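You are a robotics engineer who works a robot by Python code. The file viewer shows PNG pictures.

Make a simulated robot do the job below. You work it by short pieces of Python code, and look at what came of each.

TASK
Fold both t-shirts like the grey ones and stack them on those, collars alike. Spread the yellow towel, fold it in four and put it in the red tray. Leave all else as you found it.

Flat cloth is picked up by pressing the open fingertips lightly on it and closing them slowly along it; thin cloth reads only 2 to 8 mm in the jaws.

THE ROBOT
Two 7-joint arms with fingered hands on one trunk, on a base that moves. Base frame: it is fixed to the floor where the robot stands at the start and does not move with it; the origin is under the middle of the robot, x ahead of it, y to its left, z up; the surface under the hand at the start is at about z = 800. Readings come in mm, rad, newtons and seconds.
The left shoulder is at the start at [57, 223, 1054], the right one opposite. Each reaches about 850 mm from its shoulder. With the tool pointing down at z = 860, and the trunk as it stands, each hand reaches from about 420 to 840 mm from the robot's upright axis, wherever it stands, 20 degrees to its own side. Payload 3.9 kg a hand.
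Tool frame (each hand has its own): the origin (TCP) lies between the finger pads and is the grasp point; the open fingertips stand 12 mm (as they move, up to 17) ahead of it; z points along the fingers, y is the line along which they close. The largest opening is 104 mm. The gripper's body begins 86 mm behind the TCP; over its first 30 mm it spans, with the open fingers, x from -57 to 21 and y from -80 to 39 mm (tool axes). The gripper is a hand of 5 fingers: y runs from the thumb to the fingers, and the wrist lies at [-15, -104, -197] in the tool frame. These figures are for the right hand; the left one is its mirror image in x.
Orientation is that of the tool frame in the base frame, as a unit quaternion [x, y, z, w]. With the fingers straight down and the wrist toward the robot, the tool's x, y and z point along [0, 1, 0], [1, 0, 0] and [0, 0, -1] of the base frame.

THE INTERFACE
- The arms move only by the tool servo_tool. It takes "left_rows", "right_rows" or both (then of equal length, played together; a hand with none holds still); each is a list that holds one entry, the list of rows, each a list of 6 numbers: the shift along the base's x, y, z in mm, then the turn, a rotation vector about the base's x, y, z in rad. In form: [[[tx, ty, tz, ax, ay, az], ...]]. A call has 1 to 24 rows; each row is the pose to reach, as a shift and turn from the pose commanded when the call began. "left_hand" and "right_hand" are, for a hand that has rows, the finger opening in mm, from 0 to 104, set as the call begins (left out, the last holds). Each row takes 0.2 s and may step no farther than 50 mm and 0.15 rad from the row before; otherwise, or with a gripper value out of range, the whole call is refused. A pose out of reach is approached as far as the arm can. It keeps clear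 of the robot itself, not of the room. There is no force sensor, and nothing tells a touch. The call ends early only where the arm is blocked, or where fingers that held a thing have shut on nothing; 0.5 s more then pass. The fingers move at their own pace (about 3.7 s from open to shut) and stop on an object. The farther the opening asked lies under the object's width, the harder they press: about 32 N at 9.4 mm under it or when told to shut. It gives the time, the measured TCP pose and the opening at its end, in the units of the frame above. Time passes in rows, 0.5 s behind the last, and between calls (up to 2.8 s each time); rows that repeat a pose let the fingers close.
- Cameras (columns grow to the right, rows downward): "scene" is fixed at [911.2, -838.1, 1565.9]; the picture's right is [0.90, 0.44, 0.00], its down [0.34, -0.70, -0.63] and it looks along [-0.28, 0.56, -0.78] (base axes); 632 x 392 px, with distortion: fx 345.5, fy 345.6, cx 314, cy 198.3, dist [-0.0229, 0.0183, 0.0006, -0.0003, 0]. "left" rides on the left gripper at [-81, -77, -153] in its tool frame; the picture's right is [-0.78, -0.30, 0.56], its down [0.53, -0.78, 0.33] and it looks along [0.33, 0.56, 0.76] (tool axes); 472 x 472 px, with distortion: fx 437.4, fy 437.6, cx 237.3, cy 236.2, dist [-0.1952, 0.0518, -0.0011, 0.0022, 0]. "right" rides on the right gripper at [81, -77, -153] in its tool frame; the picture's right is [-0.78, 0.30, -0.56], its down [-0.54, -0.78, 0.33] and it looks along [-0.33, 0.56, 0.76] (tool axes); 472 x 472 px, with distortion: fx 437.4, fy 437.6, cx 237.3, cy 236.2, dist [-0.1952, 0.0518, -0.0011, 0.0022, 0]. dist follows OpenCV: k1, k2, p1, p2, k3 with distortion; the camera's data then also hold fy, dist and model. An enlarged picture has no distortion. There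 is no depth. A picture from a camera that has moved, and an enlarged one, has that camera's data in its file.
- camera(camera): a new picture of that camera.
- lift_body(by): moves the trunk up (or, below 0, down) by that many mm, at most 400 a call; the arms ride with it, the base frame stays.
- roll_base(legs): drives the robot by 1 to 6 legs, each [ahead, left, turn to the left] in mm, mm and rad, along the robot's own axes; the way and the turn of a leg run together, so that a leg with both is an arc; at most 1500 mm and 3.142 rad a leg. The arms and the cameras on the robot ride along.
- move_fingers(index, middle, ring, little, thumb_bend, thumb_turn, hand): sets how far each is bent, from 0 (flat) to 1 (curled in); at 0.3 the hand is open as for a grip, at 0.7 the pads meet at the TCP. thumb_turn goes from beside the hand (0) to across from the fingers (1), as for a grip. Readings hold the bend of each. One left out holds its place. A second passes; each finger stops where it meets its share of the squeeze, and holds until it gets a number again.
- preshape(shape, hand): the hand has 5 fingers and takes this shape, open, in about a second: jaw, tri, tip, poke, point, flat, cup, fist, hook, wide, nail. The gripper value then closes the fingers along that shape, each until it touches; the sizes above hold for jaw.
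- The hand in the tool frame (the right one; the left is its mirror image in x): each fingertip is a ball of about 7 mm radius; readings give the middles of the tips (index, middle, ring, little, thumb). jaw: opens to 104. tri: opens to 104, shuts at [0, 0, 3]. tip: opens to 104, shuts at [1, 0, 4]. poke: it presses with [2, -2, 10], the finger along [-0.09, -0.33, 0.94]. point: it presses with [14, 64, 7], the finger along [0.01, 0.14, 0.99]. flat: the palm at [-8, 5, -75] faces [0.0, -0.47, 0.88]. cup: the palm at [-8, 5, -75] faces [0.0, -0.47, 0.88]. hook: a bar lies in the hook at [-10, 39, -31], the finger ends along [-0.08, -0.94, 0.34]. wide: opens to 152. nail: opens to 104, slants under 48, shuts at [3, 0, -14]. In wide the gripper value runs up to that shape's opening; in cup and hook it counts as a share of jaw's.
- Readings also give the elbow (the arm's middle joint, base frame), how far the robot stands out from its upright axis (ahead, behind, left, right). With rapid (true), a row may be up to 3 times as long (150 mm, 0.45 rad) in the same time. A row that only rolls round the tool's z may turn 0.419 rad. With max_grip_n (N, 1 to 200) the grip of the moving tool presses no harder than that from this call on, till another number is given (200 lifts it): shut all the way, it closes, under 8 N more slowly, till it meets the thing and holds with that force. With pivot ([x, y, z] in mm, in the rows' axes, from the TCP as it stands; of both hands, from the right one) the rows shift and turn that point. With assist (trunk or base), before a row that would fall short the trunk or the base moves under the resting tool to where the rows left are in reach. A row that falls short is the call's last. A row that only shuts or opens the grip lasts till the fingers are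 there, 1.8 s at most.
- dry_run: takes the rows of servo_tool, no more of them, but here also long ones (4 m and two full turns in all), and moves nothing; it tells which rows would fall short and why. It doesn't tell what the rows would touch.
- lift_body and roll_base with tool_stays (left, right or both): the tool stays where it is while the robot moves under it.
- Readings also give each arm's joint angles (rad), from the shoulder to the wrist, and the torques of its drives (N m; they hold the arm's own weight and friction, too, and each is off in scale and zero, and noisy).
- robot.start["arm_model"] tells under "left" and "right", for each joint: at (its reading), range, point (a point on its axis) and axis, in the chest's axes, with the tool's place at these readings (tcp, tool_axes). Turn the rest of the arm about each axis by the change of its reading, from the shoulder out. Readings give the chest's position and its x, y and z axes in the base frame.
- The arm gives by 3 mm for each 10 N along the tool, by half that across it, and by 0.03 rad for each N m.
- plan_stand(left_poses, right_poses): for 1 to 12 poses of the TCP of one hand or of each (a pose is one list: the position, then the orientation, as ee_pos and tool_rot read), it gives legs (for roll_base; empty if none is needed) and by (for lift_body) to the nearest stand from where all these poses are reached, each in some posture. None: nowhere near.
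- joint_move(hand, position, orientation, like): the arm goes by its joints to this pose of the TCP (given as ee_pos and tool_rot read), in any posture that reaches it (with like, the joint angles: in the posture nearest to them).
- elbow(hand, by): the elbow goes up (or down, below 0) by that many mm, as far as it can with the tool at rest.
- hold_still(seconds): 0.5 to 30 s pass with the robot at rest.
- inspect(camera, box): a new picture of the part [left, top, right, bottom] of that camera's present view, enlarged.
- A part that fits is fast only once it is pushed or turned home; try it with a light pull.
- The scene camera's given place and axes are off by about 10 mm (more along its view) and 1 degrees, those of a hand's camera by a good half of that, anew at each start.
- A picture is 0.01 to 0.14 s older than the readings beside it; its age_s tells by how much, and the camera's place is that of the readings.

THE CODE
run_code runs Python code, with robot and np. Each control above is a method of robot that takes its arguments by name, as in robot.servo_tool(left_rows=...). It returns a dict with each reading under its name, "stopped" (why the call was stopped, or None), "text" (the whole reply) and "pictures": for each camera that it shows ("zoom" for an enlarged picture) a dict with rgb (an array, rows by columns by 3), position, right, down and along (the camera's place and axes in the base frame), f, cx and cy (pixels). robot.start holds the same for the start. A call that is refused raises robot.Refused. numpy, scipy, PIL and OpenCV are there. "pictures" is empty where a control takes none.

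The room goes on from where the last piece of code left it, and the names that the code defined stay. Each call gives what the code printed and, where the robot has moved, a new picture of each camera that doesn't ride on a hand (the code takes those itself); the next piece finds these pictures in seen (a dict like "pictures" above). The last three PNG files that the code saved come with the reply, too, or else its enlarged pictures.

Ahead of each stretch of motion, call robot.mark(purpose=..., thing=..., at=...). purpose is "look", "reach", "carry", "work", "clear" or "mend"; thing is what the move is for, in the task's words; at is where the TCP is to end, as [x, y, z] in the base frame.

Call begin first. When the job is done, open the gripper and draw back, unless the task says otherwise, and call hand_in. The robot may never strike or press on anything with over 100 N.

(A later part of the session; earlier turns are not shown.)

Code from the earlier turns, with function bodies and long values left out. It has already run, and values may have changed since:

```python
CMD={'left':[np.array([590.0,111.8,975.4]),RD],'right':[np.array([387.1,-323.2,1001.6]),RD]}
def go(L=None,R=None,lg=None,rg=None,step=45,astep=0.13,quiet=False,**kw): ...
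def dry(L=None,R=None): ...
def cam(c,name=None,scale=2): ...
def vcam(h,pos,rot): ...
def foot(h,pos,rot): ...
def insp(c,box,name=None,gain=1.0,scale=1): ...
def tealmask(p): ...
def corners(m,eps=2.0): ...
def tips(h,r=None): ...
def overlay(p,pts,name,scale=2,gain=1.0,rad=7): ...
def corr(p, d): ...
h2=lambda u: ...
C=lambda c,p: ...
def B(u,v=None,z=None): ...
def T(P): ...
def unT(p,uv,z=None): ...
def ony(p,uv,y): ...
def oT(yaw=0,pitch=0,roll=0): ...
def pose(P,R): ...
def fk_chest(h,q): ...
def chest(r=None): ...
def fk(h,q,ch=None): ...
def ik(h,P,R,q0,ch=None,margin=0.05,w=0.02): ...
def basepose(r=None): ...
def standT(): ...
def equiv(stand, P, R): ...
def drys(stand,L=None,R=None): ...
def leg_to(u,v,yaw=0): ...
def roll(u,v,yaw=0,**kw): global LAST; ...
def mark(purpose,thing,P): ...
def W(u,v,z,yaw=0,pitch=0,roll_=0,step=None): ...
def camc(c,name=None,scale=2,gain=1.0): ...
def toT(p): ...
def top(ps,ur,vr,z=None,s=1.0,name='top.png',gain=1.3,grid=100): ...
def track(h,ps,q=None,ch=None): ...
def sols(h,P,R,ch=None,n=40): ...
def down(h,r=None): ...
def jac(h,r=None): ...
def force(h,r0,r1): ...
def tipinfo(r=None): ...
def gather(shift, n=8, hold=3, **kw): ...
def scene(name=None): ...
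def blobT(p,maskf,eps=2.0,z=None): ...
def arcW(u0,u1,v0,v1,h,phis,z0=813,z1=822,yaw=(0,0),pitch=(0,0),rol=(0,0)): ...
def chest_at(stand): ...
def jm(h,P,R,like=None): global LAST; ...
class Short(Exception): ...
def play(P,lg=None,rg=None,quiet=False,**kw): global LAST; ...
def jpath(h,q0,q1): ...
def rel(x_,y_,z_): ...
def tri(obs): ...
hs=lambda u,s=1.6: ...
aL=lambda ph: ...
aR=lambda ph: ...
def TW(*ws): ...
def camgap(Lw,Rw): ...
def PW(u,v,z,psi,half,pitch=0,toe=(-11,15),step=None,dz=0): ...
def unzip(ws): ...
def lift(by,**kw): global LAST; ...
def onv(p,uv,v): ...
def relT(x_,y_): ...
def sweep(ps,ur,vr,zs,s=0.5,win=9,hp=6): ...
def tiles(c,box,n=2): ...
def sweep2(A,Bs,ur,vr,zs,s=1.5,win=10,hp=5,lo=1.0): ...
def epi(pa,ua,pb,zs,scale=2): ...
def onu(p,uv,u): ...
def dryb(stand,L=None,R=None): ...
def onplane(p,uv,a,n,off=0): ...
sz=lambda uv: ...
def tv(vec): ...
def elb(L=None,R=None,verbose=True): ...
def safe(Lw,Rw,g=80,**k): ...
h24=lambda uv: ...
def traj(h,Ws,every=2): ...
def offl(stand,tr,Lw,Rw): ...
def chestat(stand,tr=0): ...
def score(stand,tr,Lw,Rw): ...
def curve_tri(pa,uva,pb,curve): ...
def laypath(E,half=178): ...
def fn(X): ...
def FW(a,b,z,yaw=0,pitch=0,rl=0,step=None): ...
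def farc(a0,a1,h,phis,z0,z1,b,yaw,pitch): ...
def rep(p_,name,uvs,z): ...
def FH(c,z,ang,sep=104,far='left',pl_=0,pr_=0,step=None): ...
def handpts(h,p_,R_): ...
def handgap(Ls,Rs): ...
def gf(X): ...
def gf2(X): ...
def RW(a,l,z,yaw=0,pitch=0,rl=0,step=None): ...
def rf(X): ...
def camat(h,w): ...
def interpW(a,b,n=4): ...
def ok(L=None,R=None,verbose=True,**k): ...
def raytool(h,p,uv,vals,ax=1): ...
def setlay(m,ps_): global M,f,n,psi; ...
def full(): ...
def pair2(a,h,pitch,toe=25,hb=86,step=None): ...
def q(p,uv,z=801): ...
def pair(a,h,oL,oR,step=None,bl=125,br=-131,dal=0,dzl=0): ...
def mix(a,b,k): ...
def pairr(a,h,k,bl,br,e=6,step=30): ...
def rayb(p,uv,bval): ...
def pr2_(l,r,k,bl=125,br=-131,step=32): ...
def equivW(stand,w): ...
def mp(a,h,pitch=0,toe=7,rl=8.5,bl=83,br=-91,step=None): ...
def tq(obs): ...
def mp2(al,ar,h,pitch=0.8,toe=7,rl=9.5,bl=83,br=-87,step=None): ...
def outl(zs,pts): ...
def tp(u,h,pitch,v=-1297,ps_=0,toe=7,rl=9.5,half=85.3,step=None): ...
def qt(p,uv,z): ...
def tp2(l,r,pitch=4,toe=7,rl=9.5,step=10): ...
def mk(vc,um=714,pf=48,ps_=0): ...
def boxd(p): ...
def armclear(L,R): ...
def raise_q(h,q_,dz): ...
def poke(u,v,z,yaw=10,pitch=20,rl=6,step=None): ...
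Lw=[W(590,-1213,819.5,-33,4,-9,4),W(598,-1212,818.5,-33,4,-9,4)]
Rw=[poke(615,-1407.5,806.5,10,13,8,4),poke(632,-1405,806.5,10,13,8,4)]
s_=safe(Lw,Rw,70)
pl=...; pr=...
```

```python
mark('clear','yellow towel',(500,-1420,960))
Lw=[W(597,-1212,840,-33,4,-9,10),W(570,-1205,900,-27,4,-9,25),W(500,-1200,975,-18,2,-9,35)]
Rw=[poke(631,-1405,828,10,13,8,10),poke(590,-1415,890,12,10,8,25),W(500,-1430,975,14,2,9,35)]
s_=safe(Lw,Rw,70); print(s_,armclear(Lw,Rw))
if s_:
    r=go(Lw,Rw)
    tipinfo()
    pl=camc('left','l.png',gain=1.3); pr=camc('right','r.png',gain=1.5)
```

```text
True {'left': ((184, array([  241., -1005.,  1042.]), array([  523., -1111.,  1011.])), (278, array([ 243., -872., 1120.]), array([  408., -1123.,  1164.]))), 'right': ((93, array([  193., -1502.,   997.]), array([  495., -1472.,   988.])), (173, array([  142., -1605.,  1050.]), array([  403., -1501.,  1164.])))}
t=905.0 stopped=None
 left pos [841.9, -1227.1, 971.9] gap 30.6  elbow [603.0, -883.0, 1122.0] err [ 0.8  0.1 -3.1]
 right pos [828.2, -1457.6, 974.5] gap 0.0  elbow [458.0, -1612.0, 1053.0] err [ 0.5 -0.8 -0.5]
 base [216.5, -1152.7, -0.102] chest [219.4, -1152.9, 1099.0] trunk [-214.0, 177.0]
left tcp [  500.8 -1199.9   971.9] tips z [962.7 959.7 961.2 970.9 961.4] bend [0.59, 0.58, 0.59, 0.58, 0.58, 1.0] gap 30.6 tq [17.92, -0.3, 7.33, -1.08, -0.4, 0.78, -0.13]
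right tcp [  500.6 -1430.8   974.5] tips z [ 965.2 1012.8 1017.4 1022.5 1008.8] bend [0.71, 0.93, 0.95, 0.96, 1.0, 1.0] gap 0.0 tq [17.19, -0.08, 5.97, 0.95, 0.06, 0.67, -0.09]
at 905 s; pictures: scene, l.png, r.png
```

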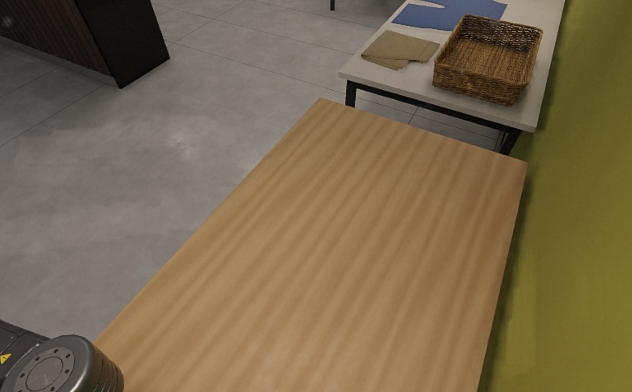

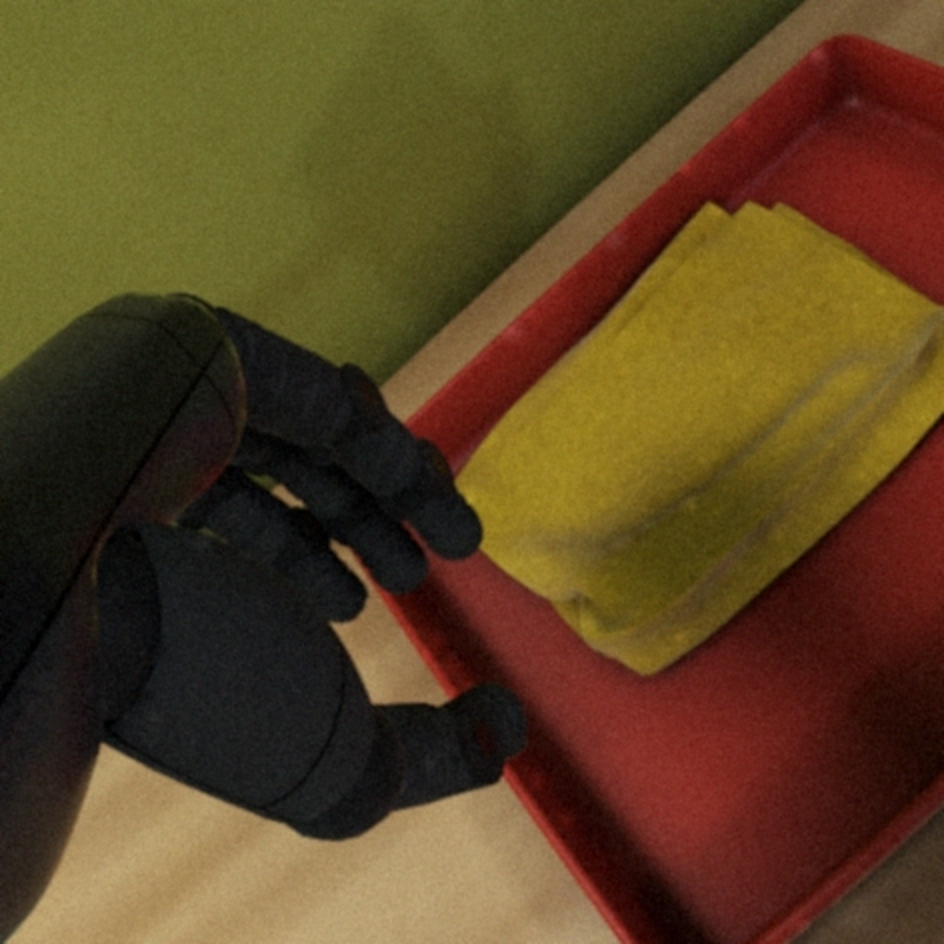

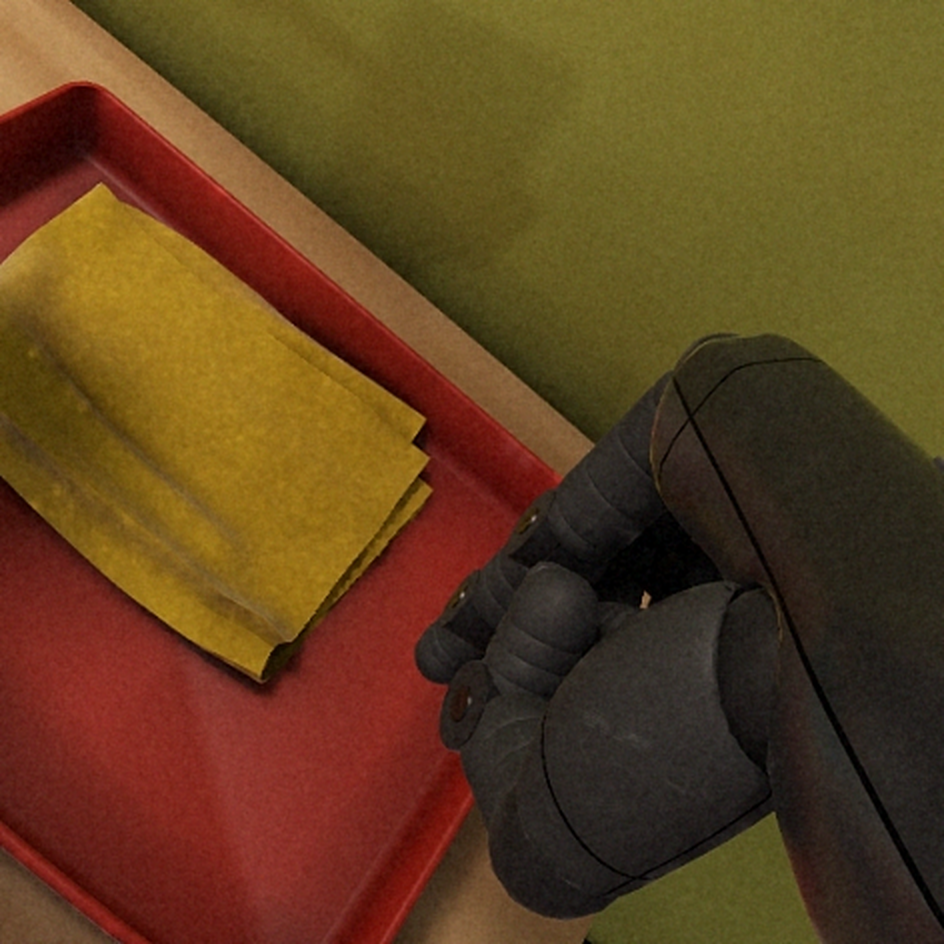

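```python
for nm,a,b in [('C',(708,202),(425,417)),('top',(750,202),(430,458)),('A',(781,203),(432,489))]:
    print(nm,tri([(pl,h2(a)),(pr,h2(b))]))
print('far left',[qt(pr,(102,183),z) for z in (810,820,830)],[qt(pl,(454,481),z) for z in (810,820,830)])
print('near left',qt(pl,(647,674),815),'near right',qt(pr,(260,680),815))
print('tray far-left rim',qt(pr,(88,83),841),'far-right rim',qt(pl,(838,36),841),'near-right',qt(pr,(385,940),841))
z1=insp('left',[210,80,472,342],'z1.png',1.4,2)
z2=insp('right',[0,80,270,350],'z2.png',1.7,2)
```

```text
C (array([  668.2, -1387.6,   822.9]), [0.8, 0.8])
top (array([  656.1, -1401.9,   816.6]), [0.6, 0.6])
A (array([  646.4, -1411.8,   812.2]), [0.6, 0.6])
far left [[658.2, -1192.1], [650.7, -1198.2], [643.1, -1204.3]] [[660.5, -1209.6], [652.3, -1210.2], [644.2, -1210.9]]
near left [524.6, -1217.6] near right [521.8, -1405.4]
tray far-left rim [674.8, -1159.2] far-right rim [675.8, -1492.1] near-right [466.9, -1492.5]
at 905 s; pictures: z1.png, z2.png
```

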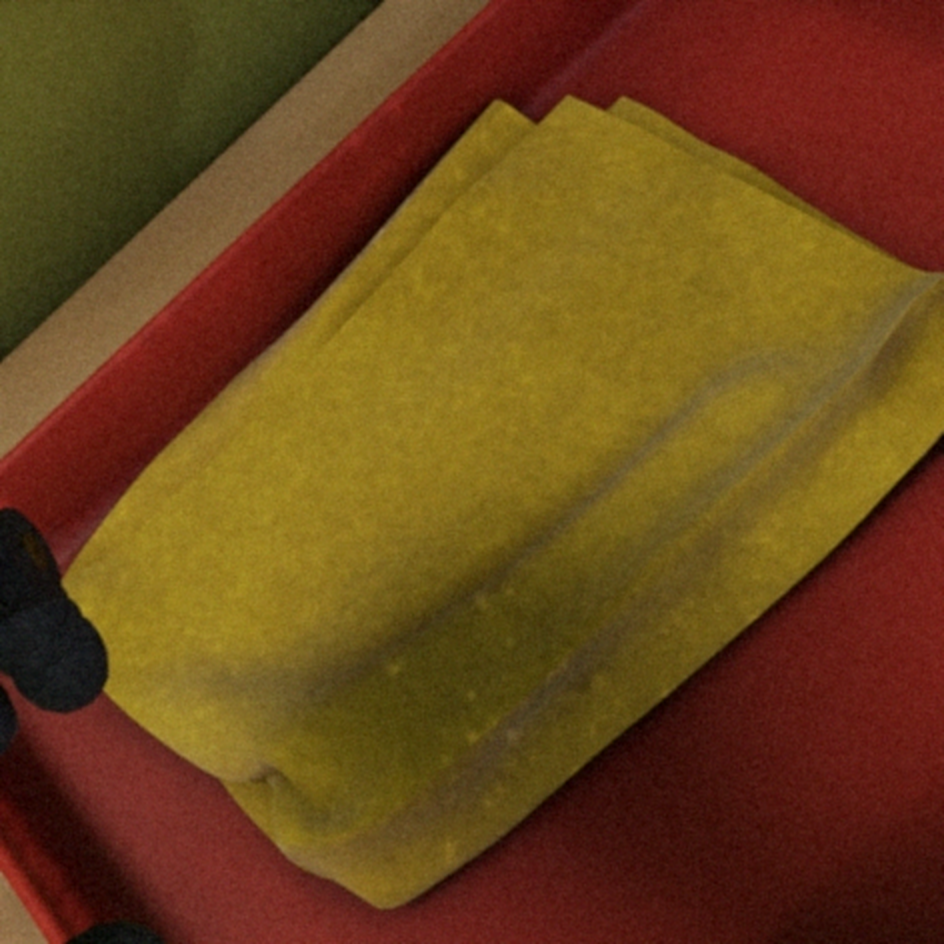

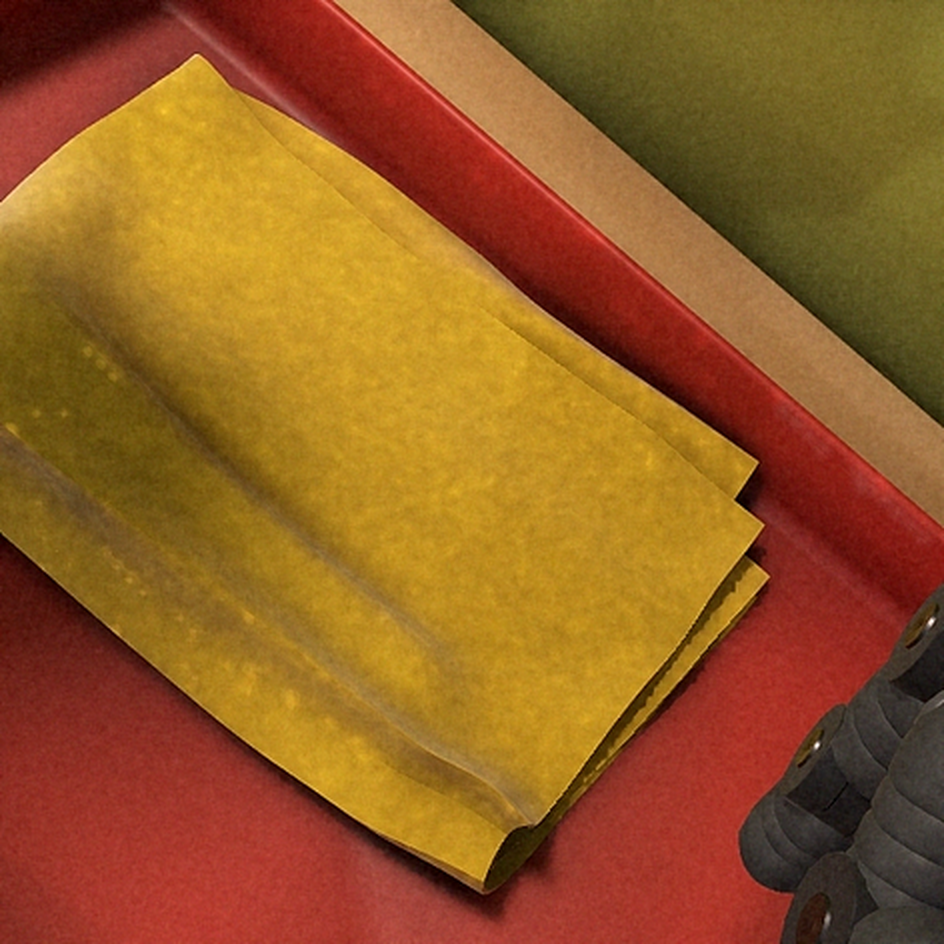

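```python
def proj(cam,P):
    d=B(*P)-cam['position']; zc_=d@cam['along']; x=d@cam['right']/zc_; y=d@cam['down']/zc_
    k=1-0.1952*(x*x+y*y)+0.0518*(x*x+y*y)**2
    return np.round([237+437*x*k,236+437*y*k]).tolist()
stk=[(5,-1195,890),(345,-1195,890),(345,-1468,890),(5,-1468,890)]
st2=(-330,-1162,-2.49)
for (u_,z_,p_) in [(130,1130,-10),(100,1150,-5),(140,1170,-15)]:
    Lq=W(u_,-1160,z_,-30,p_,-4); Rq=W(u_,-1420,z_,12,p_,9)
    print(u_,z_,p_,score(st2,135,[W(300,-1200,1075,-18,2,-9),Lq],[W(300,-1430,1075,14,2,9),Rq]),camgap([Lq],[Rq]))
    print(' L',[proj(vcam('left',*Lq[:2]),P_) for P_ in stk]); print(' R',[proj(vcam('right',*Rq[:2]),P_) for P_ in stk])
```

```text
130 1130 -10 (np.float64(0.21), 1144) [183]
 L [[497.0, 374.0], [205.0, 201.0], [321.0, 8.0], [635.0, 102.0]]
 R [[-143.0, 280.0], [117.0, 59.0], [296.0, 219.0], [96.0, 487.0]]
100 1150 -5 (np.float64(0.2), 1144) [191]
 L [[478.0, 378.0], [211.0, 214.0], [324.0, 38.0], [611.0, 122.0]]
 R [[-127.0, 283.0], [115.0, 80.0], [285.0, 225.0], [107.0, 480.0]]
140 1170 -15 (np.float64(0.12), 1144) [173]
 L [[488.0, 352.0], [212.0, 195.0], [320.0, 5.0], [612.0, 105.0]]
 R [[-114.0, 271.0], [123.0, 60.0], [291.0, 217.0], [96.0, 459.0]]
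at 905 s; pictures: none, as the robot has not moved
```

```python
mark('clear','yellow towel',(100,-1420,1150))
r=robot.preshape(shape='jaw',hand='right'); LAST=r
r=lift(100)
r=roll(-325,-1162,-2.49)
Lq=W(100,-1160,1150,-30,-5,-4); Rq=W(100,-1420,1150,12,-5,9)
print([T(CMD[h][0]).round() for h in CMD])
s_=safe([Lq],[Rq],70); print(s_)
if s_:
    r=go([Lq],[Rq],lg=100,rg=100,step=35)
    pl=camc('left','l.png',gain=1.3); pr=camc('right','r.png',gain=1.5)
```

```text
t=907.7 stopped=None
 left pos [843.0, -1227.4, 1070.8] gap 30.6  elbow [577.0, -929.0, 1141.0] err [0. 0. 0.]
 right pos [828.9, -1457.4, 1073.3] gap 102.6  elbow [463.0, -1565.0, 1119.0] err [0. 0. 0.]
 base [216.5, -1152.7, -0.102] chest [194.5, -1150.5, 1199.1] trunk [-314.0, 77.0]
 chest axes [[0.9941, -0.105, -0.0265], [0.105, 0.9945, 0.0011], [0.0263, -0.0039, 0.9996]]
[array([  501.9, -1200.1,  1070.8]), array([  501.3, -1430.5,  1073.3])]
t=909.9 stopped=None
 left pos [646.7, -1215.9, 1071.8] gap 30.6  elbow [382.0, -917.0, 1141.0] err [0. 0. 0.]
 right pos [632.3, -1446.2, 1074.3] gap 102.6  elbow [267.0, -1553.0, 1120.0] err [0. 0. 0.]
 base [17.3, -1141.0, -0.11] chest [-2.0, -1138.4, 1199.3] trunk [-314.0, 78.0]
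stand (array([ -327.5, -1162.1]), np.float64(-2.95))
[array([  305., -1200.,  1072.]), array([  304., -1431.,  1074.])]
True
t=911.8 stopped=None
 left pos [444.9, -1163.4, 1149.7] gap 96.8  elbow [376.0, -835.0, 1191.0] err [ 0.8  0.5 -0.3]
 right pos [428.8, -1423.8, 1149.8] gap 100.1  elbow [186.0, -1636.0, 1148.0] err [-0.1 -0.4 -0.2]
 base [17.4, -1141.1, -0.11] chest [-2.6, -1138.3, 1198.8] trunk [-314.0, 78.0]
at 912 s; pictures: scene, l.png, r.png
```

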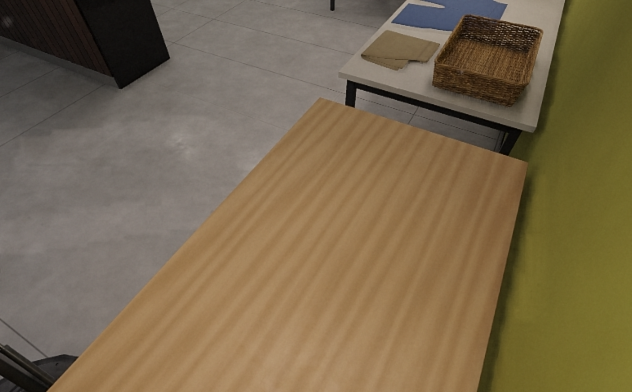

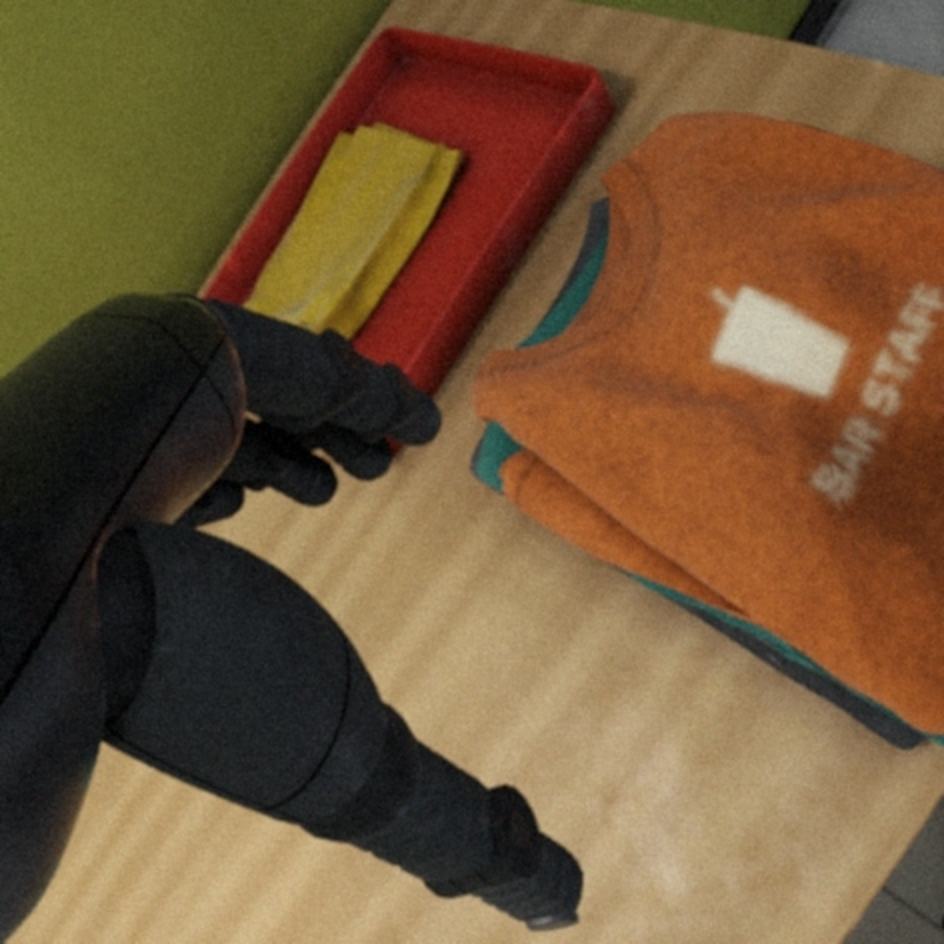

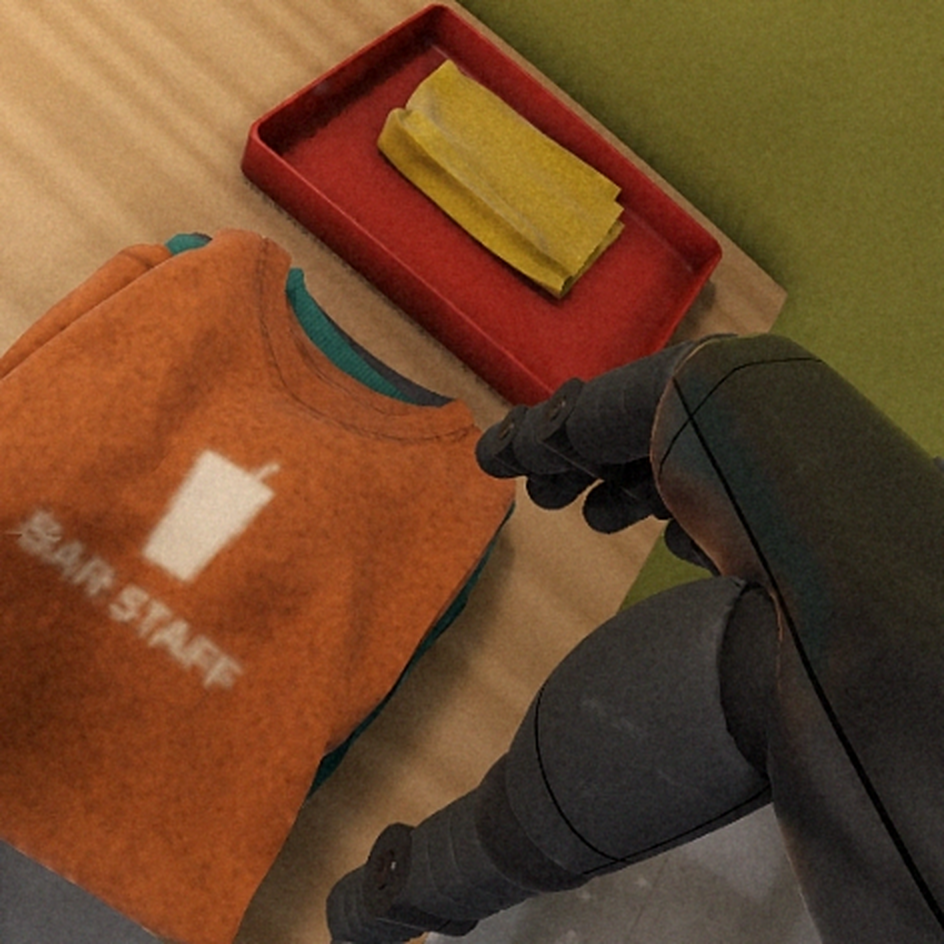

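Request:
hand_in()

```text
Handed in.
```

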